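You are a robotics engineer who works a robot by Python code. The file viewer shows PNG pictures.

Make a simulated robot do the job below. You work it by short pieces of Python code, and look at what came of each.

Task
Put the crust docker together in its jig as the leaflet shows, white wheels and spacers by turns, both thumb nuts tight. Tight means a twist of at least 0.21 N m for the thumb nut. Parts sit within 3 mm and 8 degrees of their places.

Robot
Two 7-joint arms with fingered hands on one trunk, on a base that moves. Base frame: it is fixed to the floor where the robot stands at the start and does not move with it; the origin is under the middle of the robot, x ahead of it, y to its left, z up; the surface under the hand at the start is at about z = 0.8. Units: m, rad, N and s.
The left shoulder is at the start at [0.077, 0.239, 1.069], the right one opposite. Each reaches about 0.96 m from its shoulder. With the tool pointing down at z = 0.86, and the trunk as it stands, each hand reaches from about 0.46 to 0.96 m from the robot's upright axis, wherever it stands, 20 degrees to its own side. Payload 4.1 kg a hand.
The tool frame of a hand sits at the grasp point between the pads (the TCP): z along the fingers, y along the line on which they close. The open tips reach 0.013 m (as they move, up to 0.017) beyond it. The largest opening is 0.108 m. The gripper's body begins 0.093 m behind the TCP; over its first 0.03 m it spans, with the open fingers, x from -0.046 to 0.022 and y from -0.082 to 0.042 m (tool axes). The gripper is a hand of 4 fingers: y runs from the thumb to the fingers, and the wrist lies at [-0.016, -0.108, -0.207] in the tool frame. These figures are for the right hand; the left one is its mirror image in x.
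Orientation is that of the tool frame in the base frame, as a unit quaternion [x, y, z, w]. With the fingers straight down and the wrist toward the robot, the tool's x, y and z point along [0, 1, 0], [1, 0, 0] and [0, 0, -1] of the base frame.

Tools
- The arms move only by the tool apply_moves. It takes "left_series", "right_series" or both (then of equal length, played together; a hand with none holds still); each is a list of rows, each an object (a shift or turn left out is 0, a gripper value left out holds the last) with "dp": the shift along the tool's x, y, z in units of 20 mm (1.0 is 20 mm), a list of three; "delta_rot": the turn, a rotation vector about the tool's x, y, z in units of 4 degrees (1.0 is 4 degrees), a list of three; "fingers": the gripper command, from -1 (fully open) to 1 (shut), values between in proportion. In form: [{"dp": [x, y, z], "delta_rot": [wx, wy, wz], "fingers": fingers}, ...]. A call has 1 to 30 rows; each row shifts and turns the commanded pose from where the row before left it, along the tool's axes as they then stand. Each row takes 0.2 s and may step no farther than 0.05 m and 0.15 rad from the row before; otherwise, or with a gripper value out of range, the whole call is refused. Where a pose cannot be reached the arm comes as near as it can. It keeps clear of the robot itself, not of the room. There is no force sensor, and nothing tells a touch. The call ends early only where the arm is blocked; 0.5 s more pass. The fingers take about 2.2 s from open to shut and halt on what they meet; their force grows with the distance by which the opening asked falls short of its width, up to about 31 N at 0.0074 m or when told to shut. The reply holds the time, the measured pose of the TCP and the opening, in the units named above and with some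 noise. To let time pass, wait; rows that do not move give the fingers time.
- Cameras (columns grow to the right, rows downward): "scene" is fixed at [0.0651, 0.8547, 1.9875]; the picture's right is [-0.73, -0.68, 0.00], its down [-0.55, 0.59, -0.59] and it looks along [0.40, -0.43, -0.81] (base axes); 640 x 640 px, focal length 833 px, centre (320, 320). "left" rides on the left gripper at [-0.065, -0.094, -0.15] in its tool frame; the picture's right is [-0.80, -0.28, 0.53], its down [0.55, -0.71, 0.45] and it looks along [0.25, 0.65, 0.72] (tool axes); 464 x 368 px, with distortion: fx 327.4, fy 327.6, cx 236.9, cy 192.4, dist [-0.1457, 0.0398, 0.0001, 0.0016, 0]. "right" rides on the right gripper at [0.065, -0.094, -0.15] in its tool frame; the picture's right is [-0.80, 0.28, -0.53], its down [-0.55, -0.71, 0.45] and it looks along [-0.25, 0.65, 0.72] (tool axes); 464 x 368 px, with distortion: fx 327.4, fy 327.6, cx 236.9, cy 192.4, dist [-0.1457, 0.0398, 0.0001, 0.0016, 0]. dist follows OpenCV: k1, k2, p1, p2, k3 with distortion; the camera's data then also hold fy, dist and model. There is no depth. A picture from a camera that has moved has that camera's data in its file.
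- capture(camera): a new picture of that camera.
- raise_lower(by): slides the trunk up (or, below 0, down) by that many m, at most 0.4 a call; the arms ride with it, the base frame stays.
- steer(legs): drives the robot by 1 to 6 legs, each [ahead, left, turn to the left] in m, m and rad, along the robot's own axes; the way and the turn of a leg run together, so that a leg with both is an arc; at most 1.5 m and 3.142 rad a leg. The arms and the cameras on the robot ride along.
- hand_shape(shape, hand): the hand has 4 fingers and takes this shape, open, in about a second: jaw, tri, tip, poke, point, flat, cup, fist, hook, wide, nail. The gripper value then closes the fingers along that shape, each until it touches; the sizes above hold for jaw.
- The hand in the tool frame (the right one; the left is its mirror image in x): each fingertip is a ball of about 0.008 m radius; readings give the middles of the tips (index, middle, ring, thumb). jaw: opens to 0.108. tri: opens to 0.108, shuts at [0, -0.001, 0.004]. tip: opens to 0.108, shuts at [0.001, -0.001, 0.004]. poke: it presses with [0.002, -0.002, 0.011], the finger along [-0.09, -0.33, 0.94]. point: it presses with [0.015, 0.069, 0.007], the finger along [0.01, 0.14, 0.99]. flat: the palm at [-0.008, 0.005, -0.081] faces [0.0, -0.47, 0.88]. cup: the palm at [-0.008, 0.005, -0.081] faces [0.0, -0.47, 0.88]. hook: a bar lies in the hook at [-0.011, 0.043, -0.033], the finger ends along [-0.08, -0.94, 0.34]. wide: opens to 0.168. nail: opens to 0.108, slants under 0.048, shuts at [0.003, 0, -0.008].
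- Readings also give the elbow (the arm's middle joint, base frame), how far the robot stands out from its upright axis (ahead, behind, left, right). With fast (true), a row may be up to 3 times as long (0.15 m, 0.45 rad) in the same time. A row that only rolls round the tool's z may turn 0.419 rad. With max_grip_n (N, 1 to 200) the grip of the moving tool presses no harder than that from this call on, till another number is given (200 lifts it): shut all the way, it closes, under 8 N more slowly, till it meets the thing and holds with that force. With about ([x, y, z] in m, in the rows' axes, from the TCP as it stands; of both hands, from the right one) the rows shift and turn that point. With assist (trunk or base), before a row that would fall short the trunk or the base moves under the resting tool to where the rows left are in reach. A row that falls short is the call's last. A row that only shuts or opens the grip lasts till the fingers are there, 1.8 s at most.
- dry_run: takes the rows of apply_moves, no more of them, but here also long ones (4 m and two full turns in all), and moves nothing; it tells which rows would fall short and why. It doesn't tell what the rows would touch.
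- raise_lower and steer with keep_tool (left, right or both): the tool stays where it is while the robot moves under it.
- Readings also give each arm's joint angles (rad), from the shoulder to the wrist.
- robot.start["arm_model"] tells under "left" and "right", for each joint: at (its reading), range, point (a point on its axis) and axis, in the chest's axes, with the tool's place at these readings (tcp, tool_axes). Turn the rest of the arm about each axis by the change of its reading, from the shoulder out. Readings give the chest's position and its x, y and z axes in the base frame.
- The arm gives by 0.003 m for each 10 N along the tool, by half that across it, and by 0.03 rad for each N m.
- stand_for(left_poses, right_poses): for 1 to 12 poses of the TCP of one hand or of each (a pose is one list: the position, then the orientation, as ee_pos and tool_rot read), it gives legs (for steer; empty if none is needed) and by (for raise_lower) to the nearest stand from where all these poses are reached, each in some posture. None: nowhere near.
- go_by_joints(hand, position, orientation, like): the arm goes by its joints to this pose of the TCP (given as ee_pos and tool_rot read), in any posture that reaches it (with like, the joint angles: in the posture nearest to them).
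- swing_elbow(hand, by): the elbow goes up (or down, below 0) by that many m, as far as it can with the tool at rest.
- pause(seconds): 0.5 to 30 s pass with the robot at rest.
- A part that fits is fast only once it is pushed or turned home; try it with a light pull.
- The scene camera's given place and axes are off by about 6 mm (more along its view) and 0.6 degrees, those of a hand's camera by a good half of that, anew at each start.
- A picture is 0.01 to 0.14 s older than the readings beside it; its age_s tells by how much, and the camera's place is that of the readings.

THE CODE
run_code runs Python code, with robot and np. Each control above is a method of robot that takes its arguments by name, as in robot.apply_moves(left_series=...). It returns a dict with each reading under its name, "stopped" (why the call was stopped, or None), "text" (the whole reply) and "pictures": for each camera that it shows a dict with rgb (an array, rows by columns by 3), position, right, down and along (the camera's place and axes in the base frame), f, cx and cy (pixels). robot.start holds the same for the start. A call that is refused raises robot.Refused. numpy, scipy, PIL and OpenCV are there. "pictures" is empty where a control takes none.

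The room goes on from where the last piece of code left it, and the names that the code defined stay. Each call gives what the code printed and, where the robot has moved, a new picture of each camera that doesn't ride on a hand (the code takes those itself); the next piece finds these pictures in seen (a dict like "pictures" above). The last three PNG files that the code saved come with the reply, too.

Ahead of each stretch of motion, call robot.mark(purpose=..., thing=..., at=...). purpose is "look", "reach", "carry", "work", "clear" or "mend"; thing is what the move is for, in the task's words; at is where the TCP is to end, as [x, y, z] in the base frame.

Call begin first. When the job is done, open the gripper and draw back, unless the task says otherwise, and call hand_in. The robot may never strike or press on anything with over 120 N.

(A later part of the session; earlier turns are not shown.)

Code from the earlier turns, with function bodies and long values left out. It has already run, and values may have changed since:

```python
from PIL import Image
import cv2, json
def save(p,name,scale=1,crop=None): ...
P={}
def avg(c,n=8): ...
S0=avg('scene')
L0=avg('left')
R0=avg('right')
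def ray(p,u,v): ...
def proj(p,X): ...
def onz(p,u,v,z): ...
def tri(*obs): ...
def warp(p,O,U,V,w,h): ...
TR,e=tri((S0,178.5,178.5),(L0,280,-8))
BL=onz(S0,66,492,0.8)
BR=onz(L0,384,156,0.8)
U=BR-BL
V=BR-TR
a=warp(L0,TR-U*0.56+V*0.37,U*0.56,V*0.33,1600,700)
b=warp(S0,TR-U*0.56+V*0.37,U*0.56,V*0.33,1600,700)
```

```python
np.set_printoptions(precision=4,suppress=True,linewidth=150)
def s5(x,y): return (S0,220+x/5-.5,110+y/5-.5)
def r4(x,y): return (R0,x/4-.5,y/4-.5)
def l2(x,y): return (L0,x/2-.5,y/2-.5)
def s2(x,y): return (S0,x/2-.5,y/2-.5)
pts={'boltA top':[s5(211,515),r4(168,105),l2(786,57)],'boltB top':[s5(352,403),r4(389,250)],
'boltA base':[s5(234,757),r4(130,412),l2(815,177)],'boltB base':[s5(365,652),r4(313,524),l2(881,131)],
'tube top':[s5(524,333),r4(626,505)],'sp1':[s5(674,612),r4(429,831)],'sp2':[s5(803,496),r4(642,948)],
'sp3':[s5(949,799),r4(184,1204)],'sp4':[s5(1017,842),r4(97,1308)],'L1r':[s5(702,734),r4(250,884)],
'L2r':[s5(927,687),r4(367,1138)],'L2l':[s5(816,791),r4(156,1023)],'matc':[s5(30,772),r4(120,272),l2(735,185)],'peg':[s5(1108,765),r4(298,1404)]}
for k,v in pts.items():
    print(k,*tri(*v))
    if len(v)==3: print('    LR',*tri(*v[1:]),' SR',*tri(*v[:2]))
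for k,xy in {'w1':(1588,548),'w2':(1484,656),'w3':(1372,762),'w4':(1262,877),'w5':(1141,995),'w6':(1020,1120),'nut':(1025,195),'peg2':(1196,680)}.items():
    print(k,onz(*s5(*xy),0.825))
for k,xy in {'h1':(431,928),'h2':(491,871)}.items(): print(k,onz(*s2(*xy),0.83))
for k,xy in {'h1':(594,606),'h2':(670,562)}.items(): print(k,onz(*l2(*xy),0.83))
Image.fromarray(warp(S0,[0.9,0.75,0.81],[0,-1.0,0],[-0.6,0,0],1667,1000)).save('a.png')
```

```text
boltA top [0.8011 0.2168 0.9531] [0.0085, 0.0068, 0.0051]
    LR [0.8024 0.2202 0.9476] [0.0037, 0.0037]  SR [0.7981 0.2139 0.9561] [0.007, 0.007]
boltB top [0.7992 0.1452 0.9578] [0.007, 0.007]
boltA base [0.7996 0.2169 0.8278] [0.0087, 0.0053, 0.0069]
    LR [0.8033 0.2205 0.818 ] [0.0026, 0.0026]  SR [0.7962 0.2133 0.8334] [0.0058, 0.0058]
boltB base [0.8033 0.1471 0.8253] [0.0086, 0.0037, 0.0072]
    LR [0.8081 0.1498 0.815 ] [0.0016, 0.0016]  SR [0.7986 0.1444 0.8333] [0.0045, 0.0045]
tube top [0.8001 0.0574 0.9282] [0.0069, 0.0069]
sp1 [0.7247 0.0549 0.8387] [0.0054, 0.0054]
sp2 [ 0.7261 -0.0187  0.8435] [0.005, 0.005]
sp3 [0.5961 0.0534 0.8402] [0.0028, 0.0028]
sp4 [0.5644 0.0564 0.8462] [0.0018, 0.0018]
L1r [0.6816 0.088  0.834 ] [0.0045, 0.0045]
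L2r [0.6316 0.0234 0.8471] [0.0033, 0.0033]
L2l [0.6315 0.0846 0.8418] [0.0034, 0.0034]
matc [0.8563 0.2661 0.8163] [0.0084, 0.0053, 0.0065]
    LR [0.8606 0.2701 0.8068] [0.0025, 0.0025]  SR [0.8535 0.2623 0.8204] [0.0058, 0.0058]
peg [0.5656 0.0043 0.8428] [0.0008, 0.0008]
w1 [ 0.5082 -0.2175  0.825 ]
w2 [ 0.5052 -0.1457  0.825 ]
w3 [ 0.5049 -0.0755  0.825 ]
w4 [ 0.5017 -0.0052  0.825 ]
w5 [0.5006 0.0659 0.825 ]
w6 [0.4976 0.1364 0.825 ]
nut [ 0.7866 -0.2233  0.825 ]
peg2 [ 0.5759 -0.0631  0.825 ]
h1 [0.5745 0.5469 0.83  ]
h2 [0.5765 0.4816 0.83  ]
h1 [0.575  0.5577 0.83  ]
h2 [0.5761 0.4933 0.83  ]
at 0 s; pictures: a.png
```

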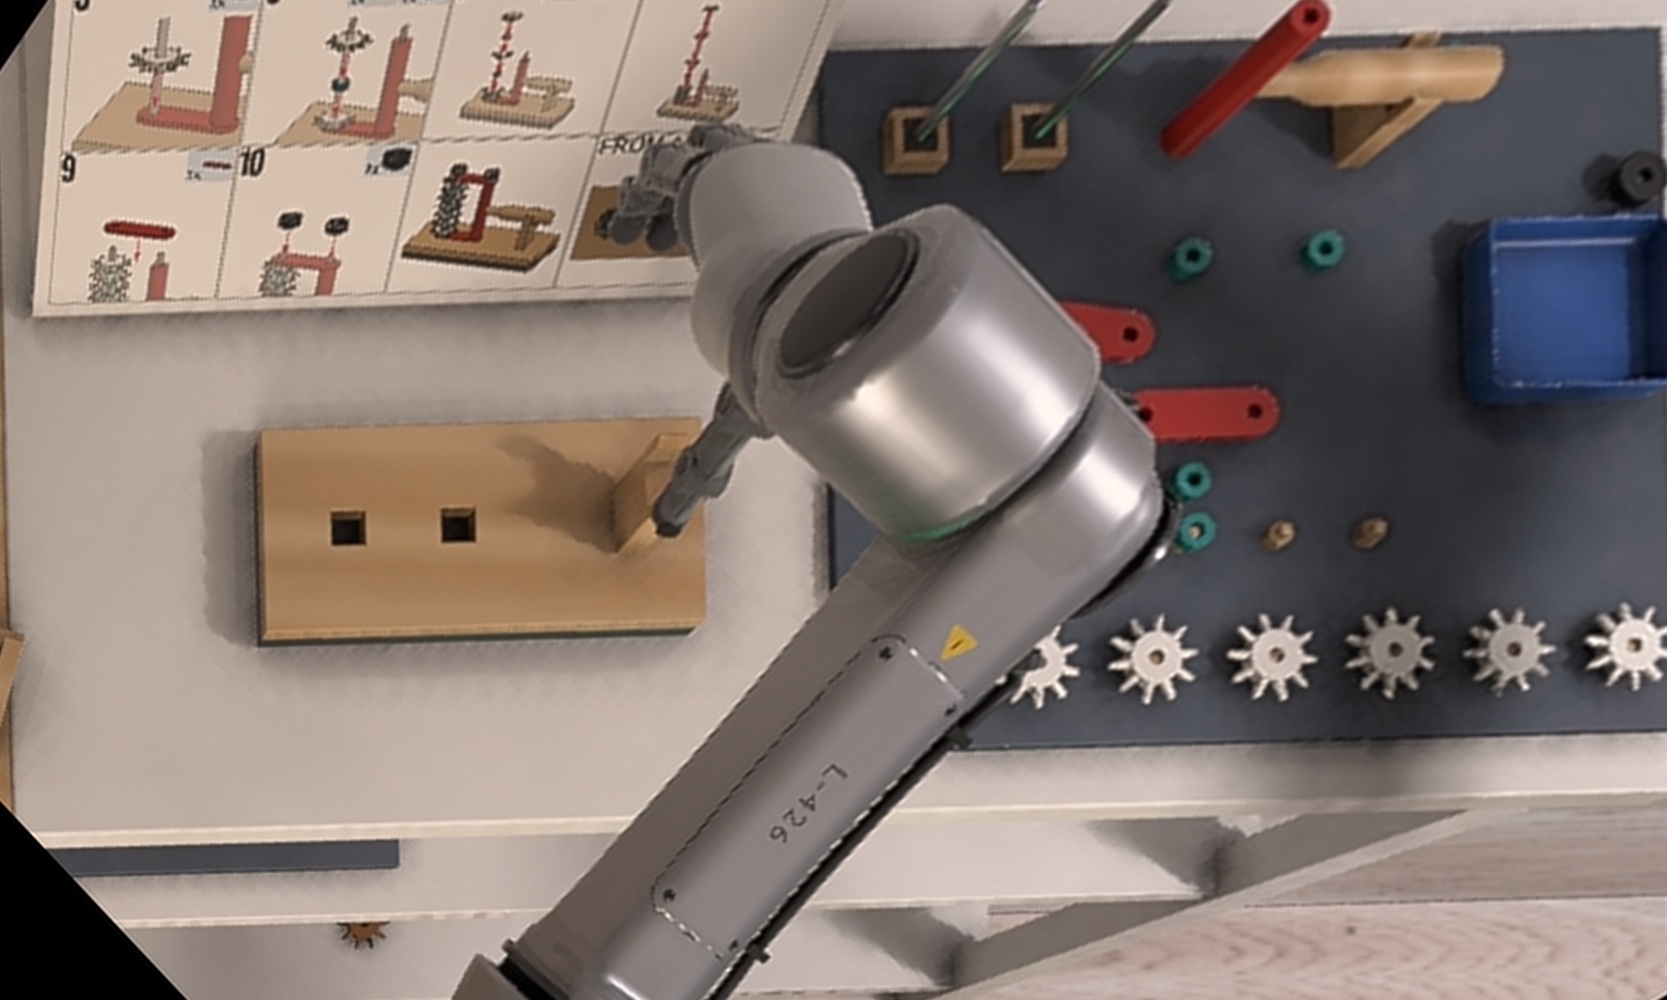

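```python
from scipy.spatial.transform import Rotation as Ro, Slerp
rs=[robot.capture(camera='left') for i in range(10)]
print(rs[0]['text'])
print(np.array([r['pictures']['left']['position'] for r in rs]))
print(np.array([r['pictures']['left']['along'] for r in rs]))
print([r.get('left_ee_pos') for r in rs],[r.get('left_tool_rot') for r in rs])
R_DOWN=np.array([[0,1,0],[1,0,0],[0,0,-1.]])
def Rd(yaw=0,tx=0,ty=0):
    return Ro.from_euler('z',yaw,degrees=True).as_matrix()@R_DOWN@Ro.from_euler('xy',[tx,ty],degrees=True).as_matrix()
def pose7(p,R): return list(map(float,p))+list(map(float,Ro.from_matrix(R).as_quat()))
for nm,p,y in [('bolt',[0.8,0.22,0.92],0),('boltB',[0.8,0.15,0.92],0),('handle',[0.8,0.03,0.87],0),('jig',[0.575,0.555,0.9],0),('w1',[0.5,-0.21,0.82],0),('w1',[0.5,-0.21,0.82],-45),('nut',[0.79,-0.22,0.82],-30),('sp',[0.84,-0.09,0.81],0),('sp',[0.84,-0.09,0.81],-45),('w7',[0.5,0.21,0.82],0)]:
    r=robot.stand_for(left_poses=[pose7(p,Rd(y))]); print(nm,y,r['text'])
```

```text
taken
[[0.4092 0.4221 1.2852]
 [0.4092 0.4221 1.2852]
 [0.4092 0.4221 1.2852]
 [0.4092 0.4221 1.2852]
 [0.4092 0.4221 1.2852]
 [0.4092 0.4221 1.2852]
 [0.4092 0.4221 1.2852]
 [0.4092 0.4221 1.2852]
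 [0.4092 0.4221 1.2852]
 [0.4092 0.4221 1.2852]]
[[ 0.6487  0.2493 -0.7191]
 [ 0.6487  0.2493 -0.7191]
 [ 0.6487  0.2493 -0.7191]
 [ 0.6487  0.2493 -0.7191]
 [ 0.6487  0.2493 -0.7191]
 [ 0.6487  0.2493 -0.7191]
 [ 0.6487  0.2493 -0.7191]
 [ 0.6487  0.2493 -0.7191]
 [ 0.6487  0.2493 -0.7191]
 [ 0.6487  0.2493 -0.7191]]
[None, None, None, None, None, None, None, None, None, None] [None, None, None, None, None, None, None, None, None, None]
bolt 0 legs: [[0.075, 0.0, 0.0]]
by: 0.0
boltB 0 legs: [[0.075, 0.0, 0.0]]
by: 0.0
handle 0 legs: [[0.075, 0.0, 0.0]]
by: 0.0
jig 0 legs: []
by: 0.0
w1 0 legs: []
by: 0.0
w1 -45 legs: []
by: 0.0
nut -30 legs: [[0.075, -0.075, 0.0], [0.0, 0.0, -0.262]]
by: 0.0
sp 0 legs: [[0.075, -0.075, 0.0], [0.0, 0.0, -0.262]]
by: 0.0
sp -45 legs: [[0.075, -0.075, 0.0], [0.0, 0.0, -0.262]]
by: 0.0
w7 0 legs: []
by: 0.0
at 0 s; pictures: scene
```

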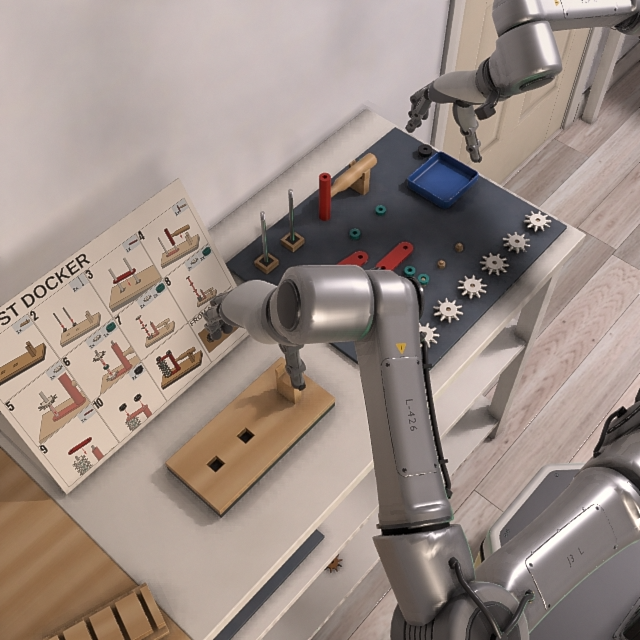

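```python
ST=dict(robot.start)
CMD={'left':[np.array(ST['left_ee_pos']),Ro.from_quat(ST['left_tool_rot']).as_matrix()],'right':[np.array(ST['right_ee_pos']),Ro.from_quat(ST['right_tool_rot']).as_matrix()]}
def row(p0,R0,p1,R1,f=None):
    d={'dp':list(map(float,R0.T@(p1-p0)/0.02)),'delta_rot':list(map(float,Ro.from_matrix(R0.T@R1).as_rotvec()/np.radians(4)))}
    if f is not None: d['fingers']=float(f)
    return d
def dry(h,wps):
    p0,R0=CMD[h]; rows=[]
    for p,R in wps:
        p=np.array(p,float); rows.append(row(p0,R0,p,R)); p0,R0=p,R
    return robot.dry_run(**{h+'_series':rows})
for nm,wps in {'bolt':[([0.8,0.22,1.02],Rd()),([0.8,0.22,0.92],Rd()),([0.8,0.22,1.0],Rd()),([0.575,0.555,1.0],Rd()),([0.575,0.555,0.88],Rd())],
 'handle':[([0.8,0.04,1.0],Rd()),([0.8,0.04,0.87],Rd())],
 'sp':[([0.84,-0.09,0.95],Rd(-30)),([0.84,-0.09,0.81],Rd(-30))],
 'sp2':[([0.73,-0.02,0.95],Rd(-30)),([0.73,-0.02,0.81],Rd(-30))],
 'nut':[([0.79,-0.22,0.95],Rd(-30)),([0.79,-0.22,0.81],Rd(-30))],
 'w1':[([0.51,-0.22,0.95],Rd(0)),([0.51,-0.22,0.81],Rd(0))],
 }.items():
    print(nm,dry('left',wps)['text'])
AM=ST['arm_model']
def fk(h,q,chest=np.array(ST['chest position']),CA=np.array(ST['chest axes']).T,full=False):
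    m=AM[h]; R=np.eye(3); t=np.zeros(3); pts=[]
    for i in range(7):
        pts.append(R@np.array(m['point'][i])+t)
        Ri=Ro.from_rotvec(np.array(m['axis'][i])*(q[i]-m['at'][i])).as_matrix(); pi=np.array(m['point'][i])
        t=t+R@(pi-Ri@pi); R=R@Ri
    p=chest+CA@(R@np.array(m['tcp'])+t); Rt=CA@R@np.array(m['tool_axes']).T
    if full: return p,Rt,[chest+CA@x for x in pts]
    return p,Rt
print(fk('left',ST['left_joint angles'],full=True))
print(fk('left',ST['left_joint angles'],CA=np.array(ST['chest axes'])))
```

```text
bolt every row is in reach
left fingertips at the last pose, as now bent (base frame): [[0.633, 0.544, 0.877], [0.634, 0.563, 0.877], [0.634, 0.581, 0.881], [0.511, 0.56, 0.879]]
handle left hand would fall short: row 2 (row 2: the arm would meet the other arm; short by 0.127 m and 0.0 rad; another posture of the arm reaches the last pose; with assist the robot looks for a place from which the rows are in reach)
left fingertips at the last pose, as now bent (base frame): [[0.859, 0.03, 0.868], [0.86, 0.049, 0.868], [0.86, 0.067, 0.872], [0.737, 0.045, 0.869]]
sp left hand would fall short: row 1, 2 (row 1: the arm would meet the other arm; short by 0.107 m and 0.07 rad; another posture of the arm reaches the last pose; with assist the robot looks for a place from which the rows are in reach)
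left fingertips at the last pose, as now bent (base frame): [[0.886, -0.13, 0.808], [0.897, -0.114, 0.808], [0.906, -0.098, 0.812], [0.789, -0.055, 0.809]]
sp2 left hand would fall short: row 1 (row 1: the arm would meet the other arm; short by 0.012 m and 0.017 rad; another posture of the arm reaches the last pose; with assist the robot looks for a place from which the rows are in reach)
left fingertips at the last pose, as now bent (base frame): [[0.776, -0.06, 0.807], [0.787, -0.044, 0.807], [0.796, -0.028, 0.811], [0.679, 0.015, 0.809]]
nut left hand would fall short: row 1, 2 (row 1: the arm would meet the other arm; short by 0.302 m and 0.192 rad; another posture of the arm reaches the last pose; with assist the robot looks for a place from which the rows are in reach)
left fingertips at the last pose, as now bent (base frame): [[0.836, -0.26, 0.808], [0.847, -0.244, 0.808], [0.856, -0.228, 0.812], [0.739, -0.185, 0.809]]
w1 every row is in reach
left fingertips at the last pose, as now bent (base frame): [[0.569, -0.231, 0.807], [0.57, -0.212, 0.807], [0.57, -0.194, 0.811], [0.447, -0.215, 0.808]]
(array([0.4986, 0.4859, 1.1376]), array([[ 0.0001,  1.    ,  0.0039],
       [ 1.    , -0.0001,  0.0001],
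       [ 0.0002,  0.0039, -1.    ]]), [array([0.0704, 0.1664, 1.0688]), array([0.0771, 0.2396, 1.0699]), array([0.0803, 0.3518, 1.0944]), array([0.113 , 0.6088, 1.1697]), array([0.2003, 0.5749, 1.228 ]), array([0.3896, 0.5021, 1.3442]), array([0.4229, 0.5021, 1.3004])])
(array([0.4981, 0.4856, 1.1426]), array([[ 0.0001,  1.    ,  0.0109],
       [ 1.    , -0.0001,  0.0033],
       [ 0.0034,  0.0109, -1.    ]]))
at 0 s; pictures: scene
```

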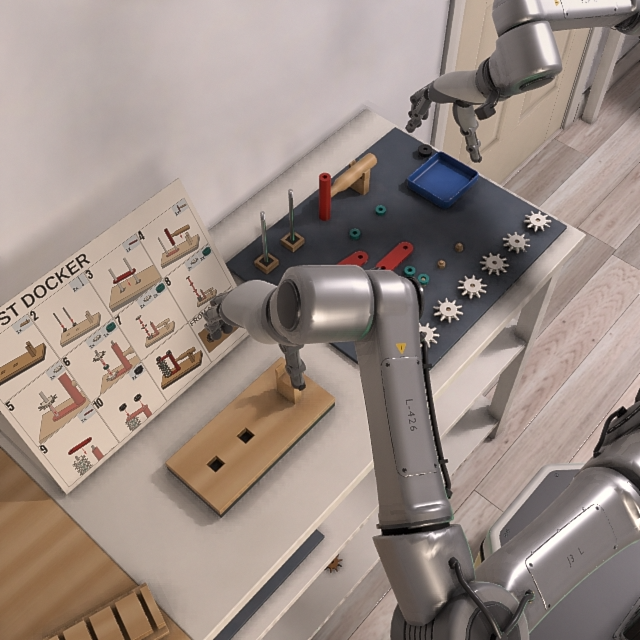

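```python
def dry2(wl,wr):
    out={}
    for h,wps in (('left',wl),('right',wr)):
        p0,R0=CMD[h]; rows=[]
        for p,R in wps:
            p=np.array(p,float); rows.append(row(p0,R0,p,R)); p0,R0=p,R
        out[h+'_series']=rows
    return robot.dry_run(**out)
PARK=([0.45,-0.55,1.08],Rd(-10))
first=([0.68,0.25,1.05],Rd())
for nm,wps in {'handle':[([0.8,0.04,1.0],Rd()),([0.8,0.04,0.87],Rd())],
 'sp':[([0.84,-0.09,0.95],Rd(-30)),([0.84,-0.09,0.81],Rd(-30))],
 'sp0':[([0.84,-0.09,0.95],Rd(0)),([0.84,-0.09,0.81],Rd(0))],
 'sp90':[([0.84,-0.09,0.95],Rd(-90)),([0.84,-0.09,0.81],Rd(-90))],
 'sp2':[([0.73,-0.02,0.95],Rd(0)),([0.73,-0.02,0.81],Rd(0))],
 'nut':[([0.79,-0.22,0.95],Rd(-30)),([0.79,-0.22,0.81],Rd(-30))],
 'nut90':[([0.79,-0.22,0.95],Rd(-80)),([0.79,-0.22,0.81],Rd(-80))],
 'w1':[([0.51,-0.22,0.95],Rd(0)),([0.51,-0.22,0.81],Rd(0))],
 'jigturn':[([0.575,0.555,0.97],Rd(0))]+[([0.575,0.555,0.97],Rd(a)) for a in (30,60,90,120,150,180)],
 'jigturn2':[([0.575,0.555,0.97],Rd(0))]+[([0.575,0.555,0.97],Rd(-a)) for a in (30,60,90,120,150,180)],
 }.items():
    print(nm,dry2([first]+wps,[PARK]*(len(wps)+1))['text'].split('left fingertips')[0])
```

```text
handle every row is in reach

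sp every row is in reach

sp0 every row is in reach

sp90 left hand would fall short: row 2, 3 (row 2: the arm is stretched; short by 0.065 m and 0.262 rad; no clear posture reaches the last pose from here; it does with the base 0.2 m ahead and 0.0 to the left; with assist the robot looks for a place from which the rows are in reach)

sp2 every row is in reach

nut every row is in reach

nut90 left hand would fall short: row 2, 3 (row 2: the arm is stretched; short by 0.056 m and 0.157 rad; no clear posture reaches the last pose from here; it does with the base 0.2 m ahead and 0.0 to the left; with assist the robot looks for a place from which the rows are in reach)

w1 every row is in reach

jigturn left hand would fall short: row 8 (row 8: joint 3, 7 at its end (1 is at the shoulder); short by 0.002 m and 0.07 rad; another posture of the arm reaches the last pose; with assist the robot looks for a place from which the rows are in reach)

jigturn2 every row is in reach
at 0 s; pictures: scene
```

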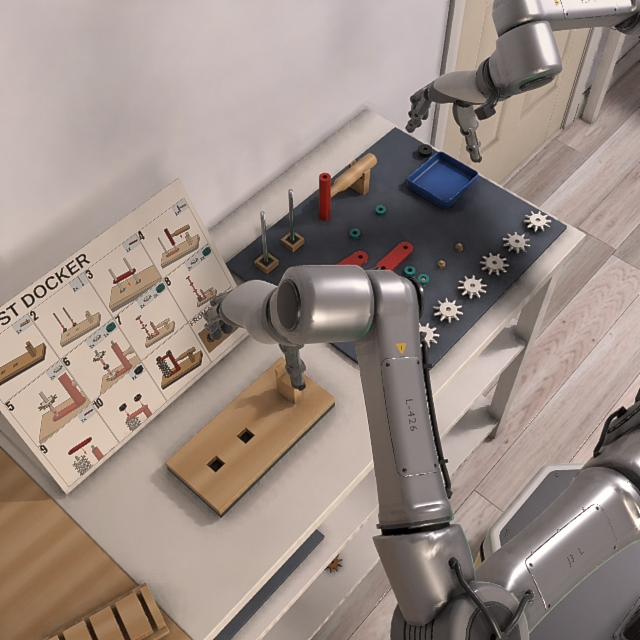

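```python
from scipy.interpolate import PchipInterpolator
LAST=dict(ST); OBS={}; FING={'left':-1.0,'right':-1.0}
def g2f(g): return float(np.clip(1-2*g/0.108,-1,1))
def plan(h,wps,v=0.04,w=0.13,n=None,ease=True):
    p0,R0=CMD[h]
    ps=[p0]+[np.array(p,float) for p,R in wps]; Rs=[R0]+[R for p,R in wps]
    seg=[max(np.linalg.norm(ps[i+1]-ps[i])/v,Ro.from_matrix(Rs[i].T@Rs[i+1]).magnitude()/w,1e-3) for i in range(len(wps))]
    t=np.r_[0,np.cumsum(seg)]
    f=PchipInterpolator(t,np.array(ps)) if len(ps)>2 else (lambda s: ps[0]+np.outer(s/t[-1],ps[1]-ps[0]))
    sl=Slerp(t,Ro.from_matrix(np.array(Rs)))
    N=n or max(1,int(np.ceil(t[-1]+(1.0 if (ease and t[-1]>1) else 0))))
    while True:
        wt=np.ones(N)
        if ease and N>=3: wt[0]=0.55; wt[-1]=0.45
        s=np.clip(np.cumsum(wt)/wt.sum()*t[-1],0,t[-1])
        Pp=f(s); RR=sl(s).as_matrix()
        dp=np.linalg.norm(np.diff(np.vstack([p0,Pp]),axis=0),axis=1)
        if dp.max()<0.0495 or n: break
        N+=1
    return list(zip(Pp,RR))
def mkrows(h,poses,gap=None,gspan=(0,1)):
    p0,R0=CMD[h]; rows=[]; N=len(poses)
    for i,(p,R) in enumerate(poses):
        f=None
        if gap is not None:
            a=np.clip(((i+1)/N-gspan[0])/(gspan[1]-gspan[0]),0,1); f=FING[h]+(g2f(gap)-FING[h])*a
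        rows.append(row(p0,R0,p,R,f)); p0,R0=p,R
    return rows
def report(r,h='left'):
    global LAST
    LAST=r
    p=np.array(r[h+'_ee_pos']); R=Ro.from_quat(r[h+'_tool_rot']).as_matrix()
    print('t',r['clock'],h,'pos',p,'err mm',np.round((p-CMD[h][0])*1000,1),'rot err deg',np.round(np.degrees(Ro.from_matrix(R@CMD[h][1].T).as_rotvec()),2),'gap',r[h+'_finger_gap'],'stopped',r['stopped'])
def go(wps,gap=None,gspan=(0,1),v=0.04,w=0.13,h='left',check=False,ease=True,**kw):
    poses=plan(h,wps,v,w,ease=ease); rows=mkrows(h,poses,gap,gspan)
    assert len(rows)<=30,len(rows)
    if check:
        d=robot.dry_run(**{h+'_series':rows})
        assert 'every row is in reach' in d['text'],d['text']
    r=robot.apply_moves(**{h+'_series':rows},**kw)
    CMD[h]=[np.array(poses[-1][0]),poses[-1][1]]
    if gap is not None: FING[h]=g2f(gap)
    report(r,h)
    if r['stopped']: print(r['text']); raise RuntimeError('stopped')
    return r
def snap(name,c='left',n=4):
    p=avg(c,n); p['rd']={k:v for k,v in LAST.items() if k not in('pictures','text','arm_model')}; p['cmd']=[x.copy() for x in CMD['left']]; p['cam']=c
    OBS[name]=p; return p
L0['rd']=ST; L0['cmd']=[x.copy() for x in CMD['left']]; L0['cam']='left'; OBS['L0']=L0
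robot.mark(purpose='reach',thing='first bolt',at=[0.80,0.22,0.925])
r=robot.hand_shape(shape='tri',hand='left'); report(r)
wl=[([0.60,0.29,1.08],Rd())]; wr=[([0.50,-0.52,1.08],Rd(50))]
pr=plan('right',wr); pl=plan('left',wl,n=len(pr))
rl=mkrows('left',pl,0.06); rr=mkrows('right',pr)
d=robot.dry_run(left_series=rl,right_series=rr); print(d['text'])
if 'every row is in reach' in d['text']:
    r=robot.apply_moves(left_series=rl,right_series=rr)
    CMD['left']=list(pl[-1]); CMD['right']=list(pr[-1]); FING['left']=g2f(0.06)
    report(r,'right'); report(r); print(r['text'])
    save(snap('L1'),'l.png',3); save(snap('R1','right'),'r.png',3); save(snap('S1','scene'),'s.png',2)
```

```text
t 0.9 left pos [0.5037 0.4884 1.1345] err mm [0.  0.2 0.1] rot err deg [-0.08 -0.08  0.  ] gap 0.1053 stopped None
right hand would fall short: row 8, 9, 10, 11, 12, 13, 14 (row 8: joint 7 at its end (1 is at the shoulder); short by 0.005 m and 0.017 rad; another posture of the arm reaches the last pose; with assist the robot looks for a place from which the rows are in reach)
left fingertips at the last pose, as now bent (base frame): [[0.658, 0.279, 1.077], [0.659, 0.299, 1.077], [0.589, 0.316, 1.137], [0.536, 0.296, 1.078]]
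right fingertips at the last pose, as now bent (base frame): [[0.533, -0.468, 1.075], [0.548, -0.479, 1.075], [0.562, -0.491, 1.079], [0.467, -0.572, 1.077]]
at 1 s; pictures: scene
```

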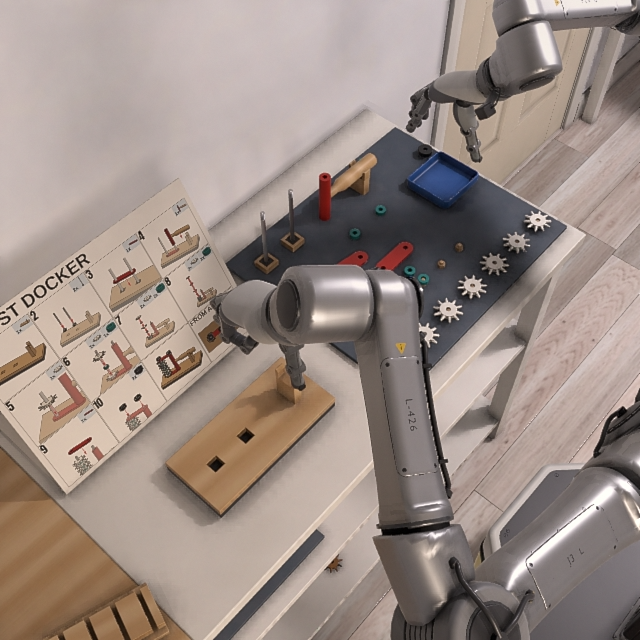

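```python
wl=[([0.60,0.29,1.08],Rd())]; wr=[([0.48,-0.54,1.08],Rd(-5))]
pr=plan('right',wr); pl=plan('left',wl,n=len(pr))
rl=mkrows('left',pl,0.06); rr=mkrows('right',pr)
d=robot.dry_run(left_series=rl,right_series=rr); print(d['text'])
if 'every row is in reach' in d['text']:
    r=robot.apply_moves(left_series=rl,right_series=rr)
    CMD['left']=list(pl[-1]); CMD['right']=list(pr[-1]); FING['left']=g2f(0.06)
    report(r,'right'); report(r); print(r['text'])
    save(snap('L1'),'l.png',3); save(snap('S1','scene'),'s.png',2)
```

```text
every row is in reach
left fingertips at the last pose, as now bent (base frame): [[0.658, 0.278, 1.077], [0.659, 0.298, 1.077], [0.589, 0.315, 1.138], [0.536, 0.295, 1.078]]
right fingertips at the last pose, as now bent (base frame): [[0.542, -0.537, 1.076], [0.541, -0.556, 1.075], [0.54, -0.574, 1.079], [0.419, -0.542, 1.077]]
t 4.8 right pos [ 0.4819 -0.5406  1.0771] err mm [ 1.9 -0.6 -2.9] rot err deg [0.17 0.15 0.06] gap 0.1078 stopped None
t 4.8 left pos [0.5985 0.2859 1.0803] err mm [-1.5 -4.1  0.3] rot err deg [0.   0.16 0.  ] gap 0.0589 stopped None
clock: 4.8
left_ee_pos: [0.5985, 0.2859, 1.0803]
left_tool_rot: [0.707, 0.707, -0.001, -0.001]
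left_finger_gap: 0.0589
left_shape: tri
left_fingertips: [[-0.0087, 0.0376, 0.0046], [0.01, 0.038, 0.0041], [0.0268, -0.0076, -0.0592], [0.0034, -0.0382, 0.003]]
left_joint angles: [-0.56, 2.44, 0.794, 2.053, 1.681, -0.864, 1.082]
left_elbow: [0.1987, 0.4829, 1.3335]
right_ee_pos: [0.4819, -0.5406, 1.0771]
right_tool_rot: [0.737, 0.676, 0.0, -0.002]
right_finger_gap: 0.1078
right_shape: jaw
right_fingertips: [[0.0091, 0.0611, 0.0034], [-0.0104, 0.0614, 0.0041], [-0.0283, 0.0616, -0.0001], [-0.0074, -0.0605, 0.0021]]
right_joint angles: [1.408, 2.066, -1.21, 1.728, -1.279, 1.122, -3.012]
right_elbow: [0.0476, -0.593, 1.2138]
left joints allow a turn about the tool's z of: [1.571, -0.873]
right joints allow a turn about the tool's z of: [1.396, 0.0]
trunk travel left (down, up): [-0.575, 0.365]
robot x, y, heading: [-0.0021, 0.0002, 0.005]
stands out: [0.672, 0.289, 0.565, 0.683]
chest position: [0.0045, -0.0013, 1.0679]
chest axes: [[1.0, -0.0001, -0.0024], [0.0001, 1.0, 0.0009], [0.0024, -0.0009, 1.0]]
at 5 s; pictures: scene, l.png, s.png
```

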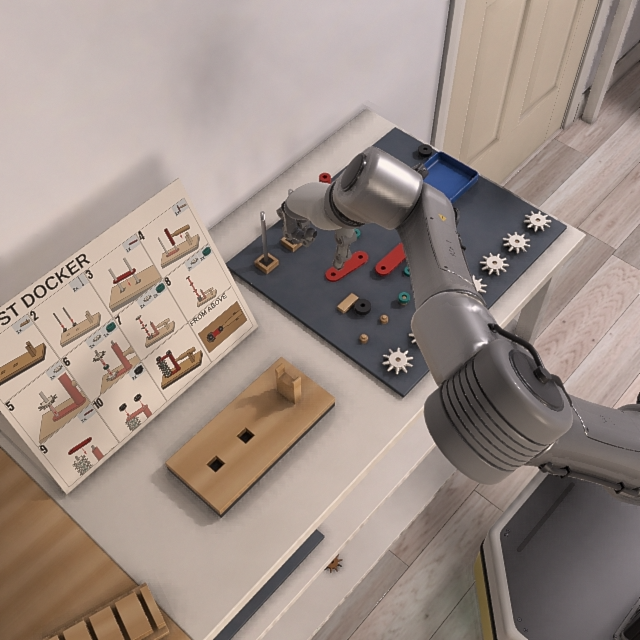

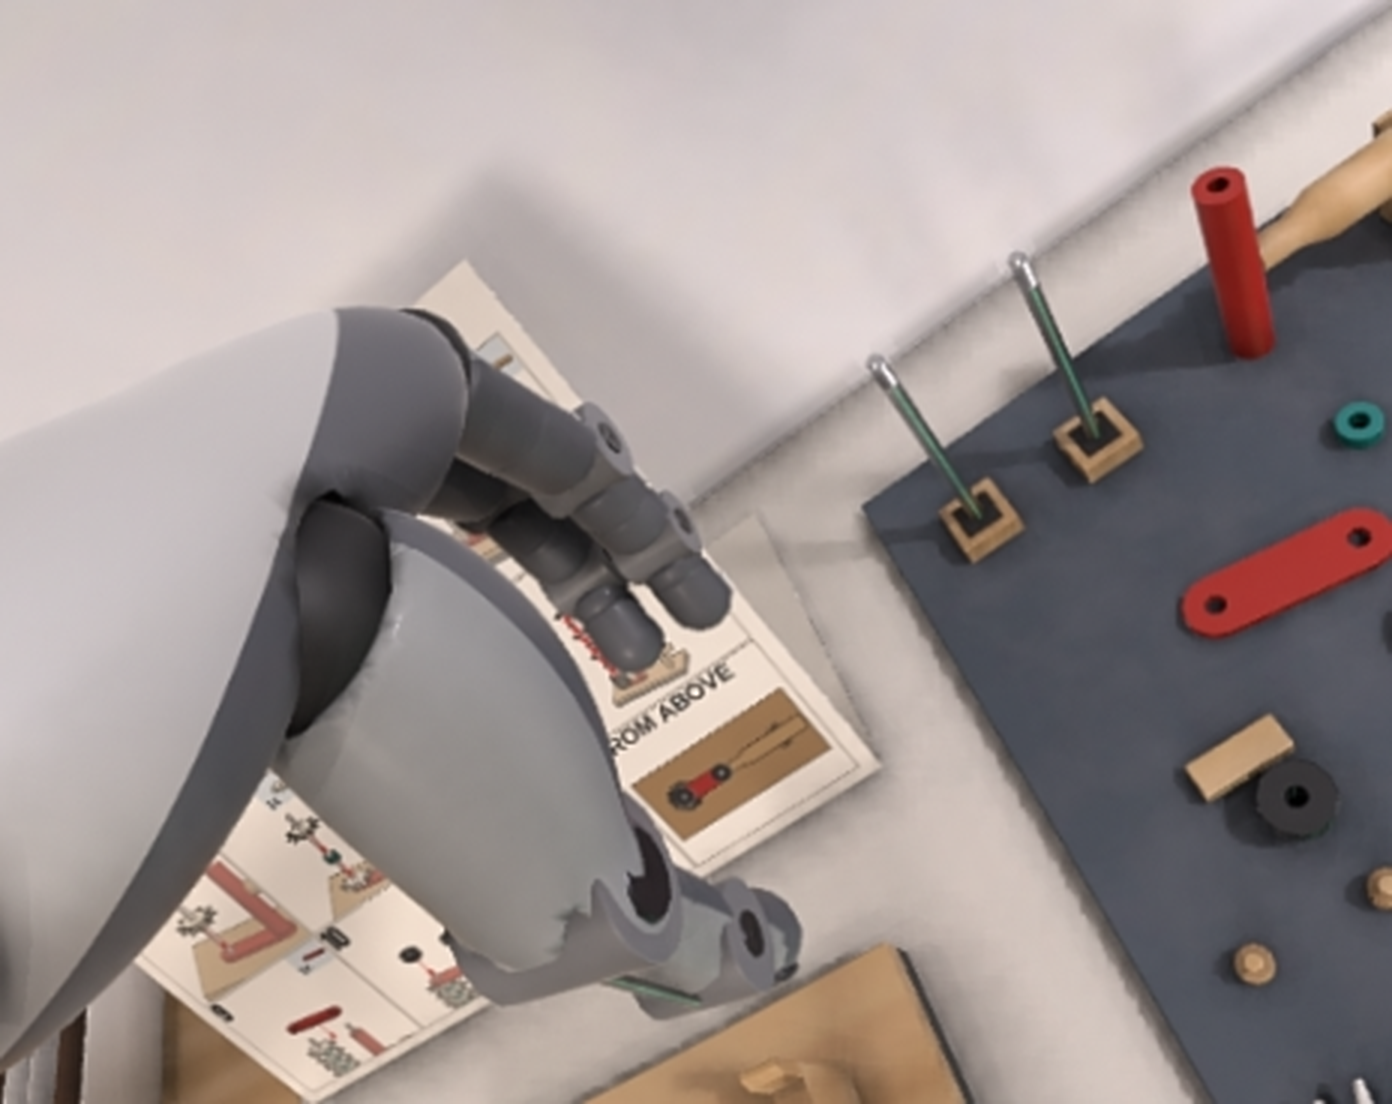

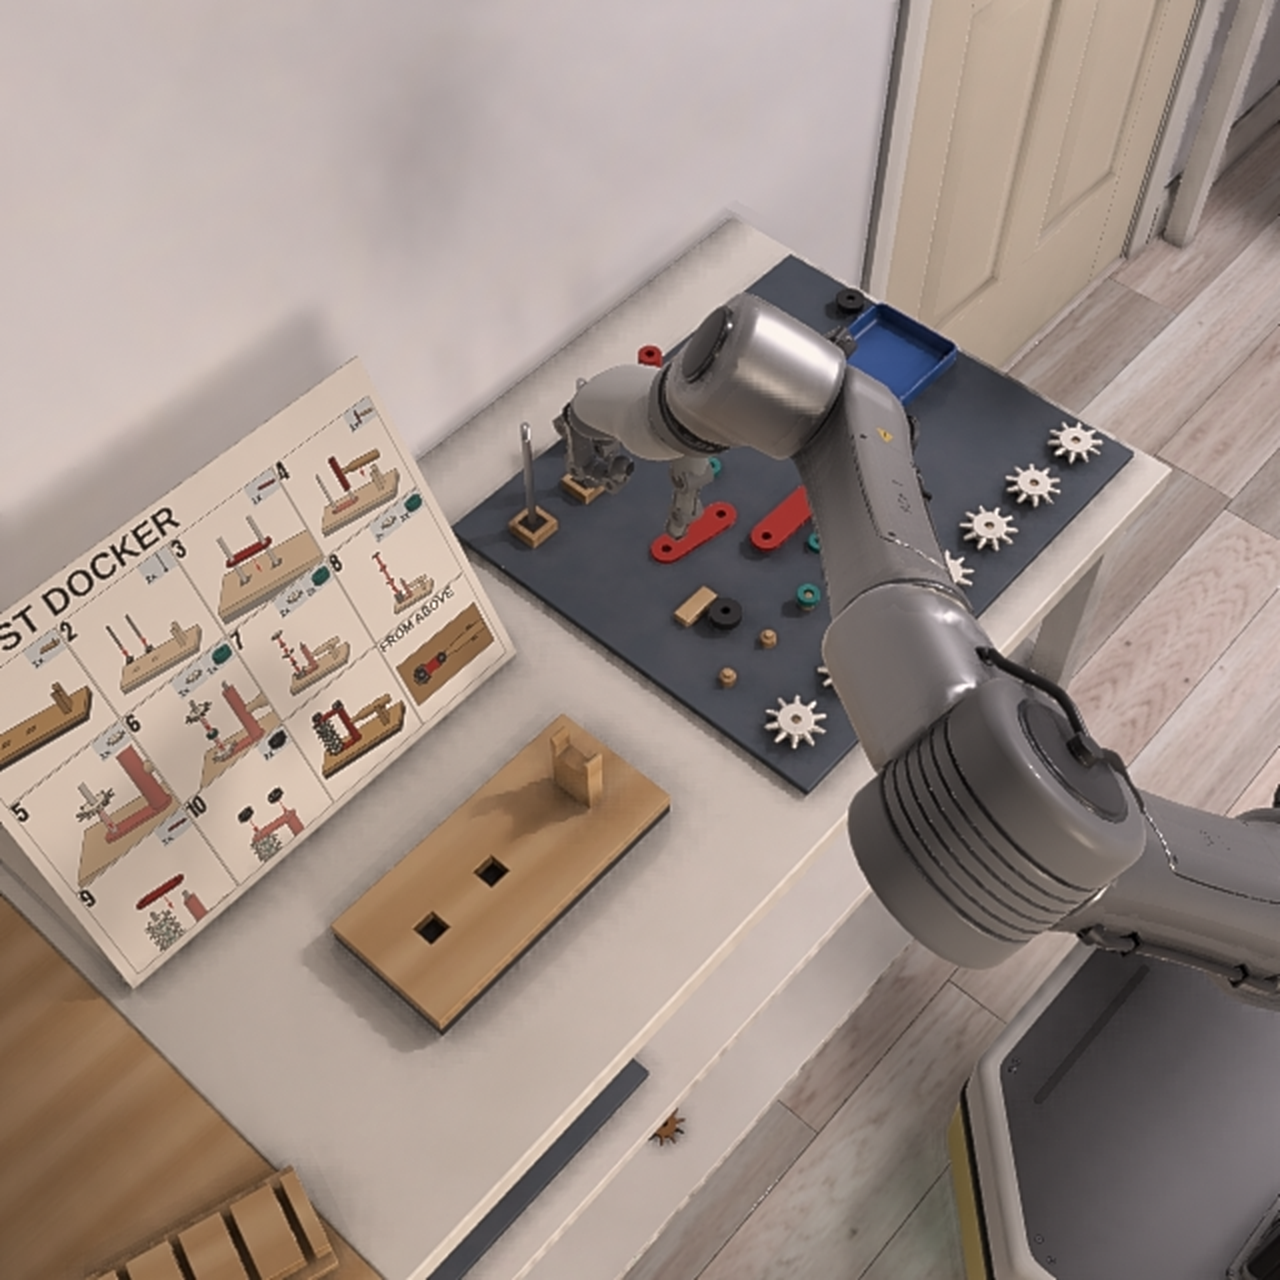

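```python
from PIL import ImageDraw
def zoom(p,u,v,half=20,s=10,marks=(),gain=1.0,gamma=1.0):
    u0,v0=int(round(u))-half,int(round(v))-half
    img=np.pad(p['rgb'],((200,200),(200,200),(0,0)))[v0+200:v0+200+2*half,u0+200:u0+200+2*half].astype(np.float32)/255
    img=np.clip((img*gain)**gamma,0,1)
    big=cv2.resize(img,None,fx=s,fy=s,interpolation=cv2.INTER_CUBIC)
    im=Image.fromarray((np.clip(big,0,1)*255).astype(np.uint8)); d=ImageDraw.Draw(im)
    st=10 if half>=15 else 5
    for x in range(u0,u0+2*half):
        if x%st==0: X=(x-u0+.5)*s; d.line([X,0,X,8],fill='yellow'); d.text((X+2,8),str(x),fill='yellow')
    for y in range(v0,v0+2*half):
        if y%st==0: Y=(y-v0+.5)*s; d.line([0,Y,8,Y],fill='yellow'); d.text((10,Y-5),str(y),fill='yellow')
    for m in marks:
        m=np.asarray(m,float)
        if m.ndim==1:
            X,Y=(m[0]-u0+.5)*s-.5,(m[1]-v0+.5)*s-.5; d.line([X-5,Y,X+5,Y],fill='magenta'); d.line([X,Y-5,X,Y+5],fill='magenta')
        else:
            for a in m:
                X,Y=(a[0]-u0+.5)*s-.5,(a[1]-v0+.5)*s-.5; d.ellipse([X-1,Y-1,X+1,Y+1],fill='cyan')
    return im
def sheet(ims,name,cols=4):
    w=max(i.width for i in ims);h=max(i.height for i in ims); rows=(len(ims)+cols-1)//cols
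    o=Image.new('RGB',(w*min(cols,len(ims)),h*rows))
    for k,i in enumerate(ims): o.paste(i,((k%cols)*w,(k//cols)*h))
    o.save(name)
L1=OBS['L1']
def l3(x,y,p=None): return (p or L1,x/3-.5,y/3-.5)
print(tri(l2(786,58),l3(876,362),r4(168,108)),tri(l2(786,58),l3(876,362)))
print(tri(l2(815,177),l3(978,516),r4(130,412)),tri(l2(815,177),l3(978,516)))
print(tri(l2(735,185),l3(862,507),r4(120,272)),tri(l2(735,185),l3(862,507)))
print(tri(l3(1217,184),r4(626,505)),tri(l3(1358,537),r4(250,884)),tri(l3(1215,605),r4(81,745)),tri(l3(1360,420),r4(429,831)))
sheet([zoom(L1,295,125,20),zoom(L1,326,172,20),zoom(L1,365,146,20),zoom(L1,425,262,40,5,gamma=0.6),zoom(OBS['S1'],365,312,40,5,gamma=.6),zoom(L0,297,303,20),zoom(L0,335,281,20),zoom(L0,393,232,40,5)],'a.png')
```

```text
(array([0.8032, 0.2191, 0.9472]), [0.0032, 0.0025, 0.0046]) (array([0.8108, 0.2172, 0.9435]), [0.0008, 0.0008])
(array([0.8041, 0.2195, 0.8186]), [0.0019, 0.0027, 0.0037]) (array([0.8112, 0.2178, 0.8127]), [0.0, 0.0])
(array([0.8617, 0.2692, 0.8074]), [0.0018, 0.0028, 0.0038]) (array([0.869 , 0.2683, 0.802 ]), [0.0002, 0.0002])
(array([0.8054, 0.0597, 0.9162]), [0.0023, 0.0023]) (array([0.6883, 0.0904, 0.8131]), [0.0028, 0.0028]) (array([0.6968, 0.1546, 0.8135]), [0.0029, 0.0029]) (array([0.7318, 0.0557, 0.8188]), [0.0025, 0.0025])
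at 5 s; pictures: a.png
```

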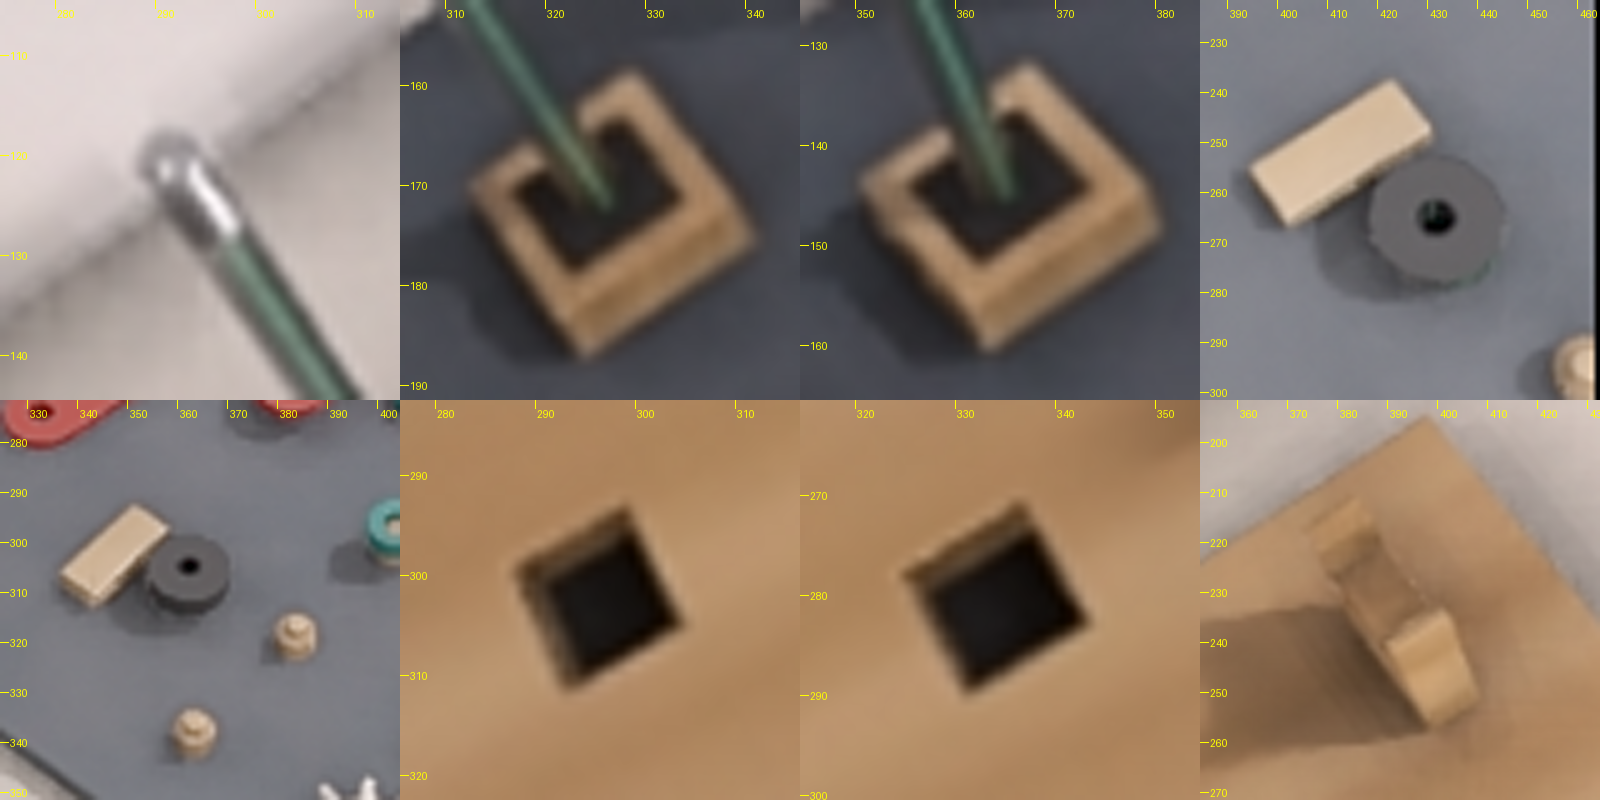

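```python
go([([0.72,0.235,1.03],Rd()),([0.795,0.222,0.985],Rd())],gap=0.04,check=True)
print(LAST['text'])
L2=snap('L2'); save(L2,'l.png',3)
```

```text
Traceback (most recent call last):
  File "code11", line 2, in <module>
    go([([0.72,0.235,1.03],Rd()),([0.795,0.222,0.985],Rd())],gap=0.04,check=True)
    ~~^^^^^^^^^^^^^^^^^^^^^^^^^^^^^^^^^^^^^^^^^^^^^^^^^^^^^^^^^^^^^^^^^^^^^^^^^^^
  File "code8", line 40, in go
    assert 'every row is in reach' in d['text'],d['text']
           ^^^^^^^^^^^^^^^^^^^^^^^^^^^^^^^^^^^^
AssertionError: left hand would fall short: row 4, 5, 6, 7 (row 4: joint 1, 2 at its end (1 is at the shoulder); short by 0.037 m and 0.0 rad; another posture of the arm reaches the last pose; with assist the robot looks for a place from which the rows are in reach)
left fingertips at the last pose, as now bent (base frame): [[0.829, 0.211, 0.981], [0.83, 0.23, 0.982], [0.784, 0.247, 1.045], [0.754, 0.224, 0.983]]
at 5 s; pictures: scene
```

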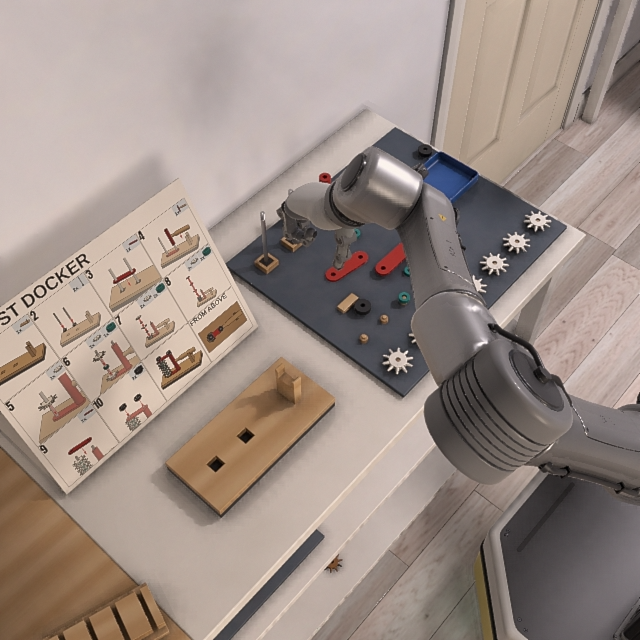

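```python
from scipy.optimize import least_squares
LO,HI=np.array(AM['left']['range']).T
def ik(p,R,q0,elz=None,wq=0.003):
    def f(q):
        P_,R_,pts=fk('left',q,full=True)
        e=[(P_-p)*10,Ro.from_matrix(R_@R.T).as_rotvec(),wq*(q-q0)]
        if elz is not None: e.append([(pts[3][2]-elz)*1.0])
        return np.concatenate(e)
    s=least_squares(f,np.clip(q0,LO+1e-3,HI-1e-3),bounds=(LO,HI))
    P_,R_,pts=fk('left',s.x,full=True)
    return s.x,np.linalg.norm(P_-p),pts[3]
q=np.array(LAST['left_joint angles'])
for z in np.arange(1.32,0.95,-0.04):
    q,e,el=ik(*CMD['left'],q,z); print(round(z,2),np.round(q,2),round(e,4),el)
for nm,p in [('bolt',[0.808,0.218,0.985]),('jig',[0.575,0.555,0.98]),('w1',[0.5,-0.21,0.82]),('w7',[0.5,0.21,0.82]),('sp',[0.84,-0.09,0.81])]:
    print(nm); q=np.array([1.5,0.9,-0.8,1.6,1.8,-1.6,1.5])
    for z in np.arange(1.25,0.85,-0.08):
        q,e,el=ik(np.array(p),Rd(),q,z); print('  ',round(z,2),np.round(q,2),round(e,4),el)
```

```text
1.32 [-0.65  2.41  0.9   2.04  1.64 -0.92  1.08] 0.0 [0.2049 0.4932 1.32  ]
1.28 [-0.94  2.34  1.25  2.03  1.55 -1.07  1.08] 0.0 [0.2203 0.5174 1.2801]
1.24 [-1.15  2.33  1.51  2.03  1.49 -1.17  1.08] 0.0 [0.2311 0.5283 1.2533]
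1.2 [-1.15  2.32  1.51  2.03  1.49 -1.17  1.08] 0.0001 [0.2307 0.5286 1.2532]
1.16 [-1.15  2.32  1.51  2.03  1.49 -1.17  1.08] 0.0002 [0.2303 0.529  1.2531]
1.12 [-1.15  2.32  1.5   2.03  1.49 -1.17  1.08] 0.0003 [0.2299 0.5293 1.253 ]
1.08 [-1.15  2.32  1.5   2.03  1.49 -1.16  1.08] 0.0003 [0.2295 0.5296 1.2528]
1.04 [-1.15  2.32  1.5   2.04  1.49 -1.16  1.08] 0.0004 [0.2291 0.5299 1.2527]
1.0 [-1.15  2.32  1.5   2.04  1.49 -1.16  1.08] 0.0005 [0.2287 0.5302 1.2526]
0.96 [-1.15  2.32  1.5   2.04  1.48 -1.16  1.08] 0.0006 [0.2283 0.5305 1.2525]
bolt
   1.25 [ 1.91  0.93 -1.92  1.49  1.49 -0.83  1.06] 0.0 [0.402  0.3964 1.2499]
   1.17 [ 1.62  0.95 -1.43  1.48  1.27 -1.12  0.99] 0.0 [0.415  0.4255 1.17  ]
   1.09 [ 1.37  0.85 -0.99  1.46  1.05 -1.37  0.87] 0.0 [0.4289 0.4187 1.09  ]
   1.01 [ 1.2   0.62 -0.55  1.41  0.74 -1.61  0.66] 0.0 [0.4436 0.3694 1.0101]
   0.93 [ 1.17  0.21  0.03  1.29  0.15 -1.78  0.23] 0.0003 [0.4537 0.241  0.9567]
jig
   1.25 [ 2.47  1.82 -2.57  1.92  1.58 -0.77  0.47] 0.0002 [0.1271 0.5895 1.2298]
   1.17 [ 0.58  1.82 -0.51  1.92  1.55 -0.95  0.47] 0.0 [0.1252 0.6078 1.1705]
   1.09 [ 0.31  1.59 -0.04  1.9   1.41 -1.22  0.45] 0.0 [0.1401 0.6181 1.09  ]
   1.01 [ 0.36  1.34  0.13  1.9   1.26 -1.49  0.39] 0.0 [0.1743 0.6066 1.01  ]
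   0.93 [ 0.5   1.04  0.31  1.88  1.03 -1.83  0.24] 0.0 [0.2397 0.5591 0.93  ]
w1
   1.25 [ 2.15  0.08 -1.96  1.88  1.22 -1.06  2.4 ] 0.0 [0.4032 0.0676 1.2499]
   1.17 [ 1.87  0.14 -1.74  1.88  1.08 -1.37  2.26] 0.0 [0.4489 0.1131 1.17  ]
   1.09 [ 1.64  0.14 -1.56  1.86  0.94 -1.61  2.12] 0.0 [0.4636 0.1355 1.09  ]
   1.01 [ 1.43  0.09 -1.4   1.84  0.77 -1.8   1.95] 0.0 [0.4568 0.1418 1.01  ]
   0.93 [ 1.21 -0.01 -1.23  1.79  0.53 -1.96  1.73] 0.0 [0.4276 0.1312 0.93  ]
w7
   1.25 [ 2.    1.15 -2.55  2.51  0.32 -0.94  2.27] 0.0007 [0.3441 0.4674 1.2629]
   1.17 [ 1.85  1.24 -2.34  2.51  0.43 -0.98  2.09] 0.0037 [0.3327 0.5    1.227 ]
   1.09 [ 1.18  1.28 -1.44  2.51  0.73 -1.32  1.64] 0.0071 [0.3127 0.5493 1.0873]
   1.01 [ 0.8   1.13 -0.97  2.51  0.72 -1.59  1.44] 0.0058 [0.2985 0.5439 0.9811]
   0.93 [ 0.61  0.94 -0.73  2.51  0.63 -1.78  1.27] 0.0042 [0.2854 0.515  0.8987]
sp
   1.25 [ 1.89 -0.02 -2.5   0.84  2.04 -0.52  1.26] 0.0023 [0.4381 0.0731 1.1412]
   1.17 [ 1.87 -0.03 -2.46  0.77  2.06 -0.57  1.19] 0.0009 [0.4391 0.0728 1.1312]
   1.09 [ 1.84 -0.1  -2.57  0.61  2.33 -0.63  1.  ] 0.0007 [0.4316 0.0542 1.1104]
   1.01 [ 1.61 -0.24 -2.57  0.03  2.44 -0.9   0.71] 0.0009 [0.4127 0.0358 1.0143]
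   0.93 [ 1.61 -0.24 -2.57  0.03  2.43 -0.9   0.71] 0.0012 [0.4123 0.0354 1.0136]
at 5 s; pictures: none, as the robot has not moved
```

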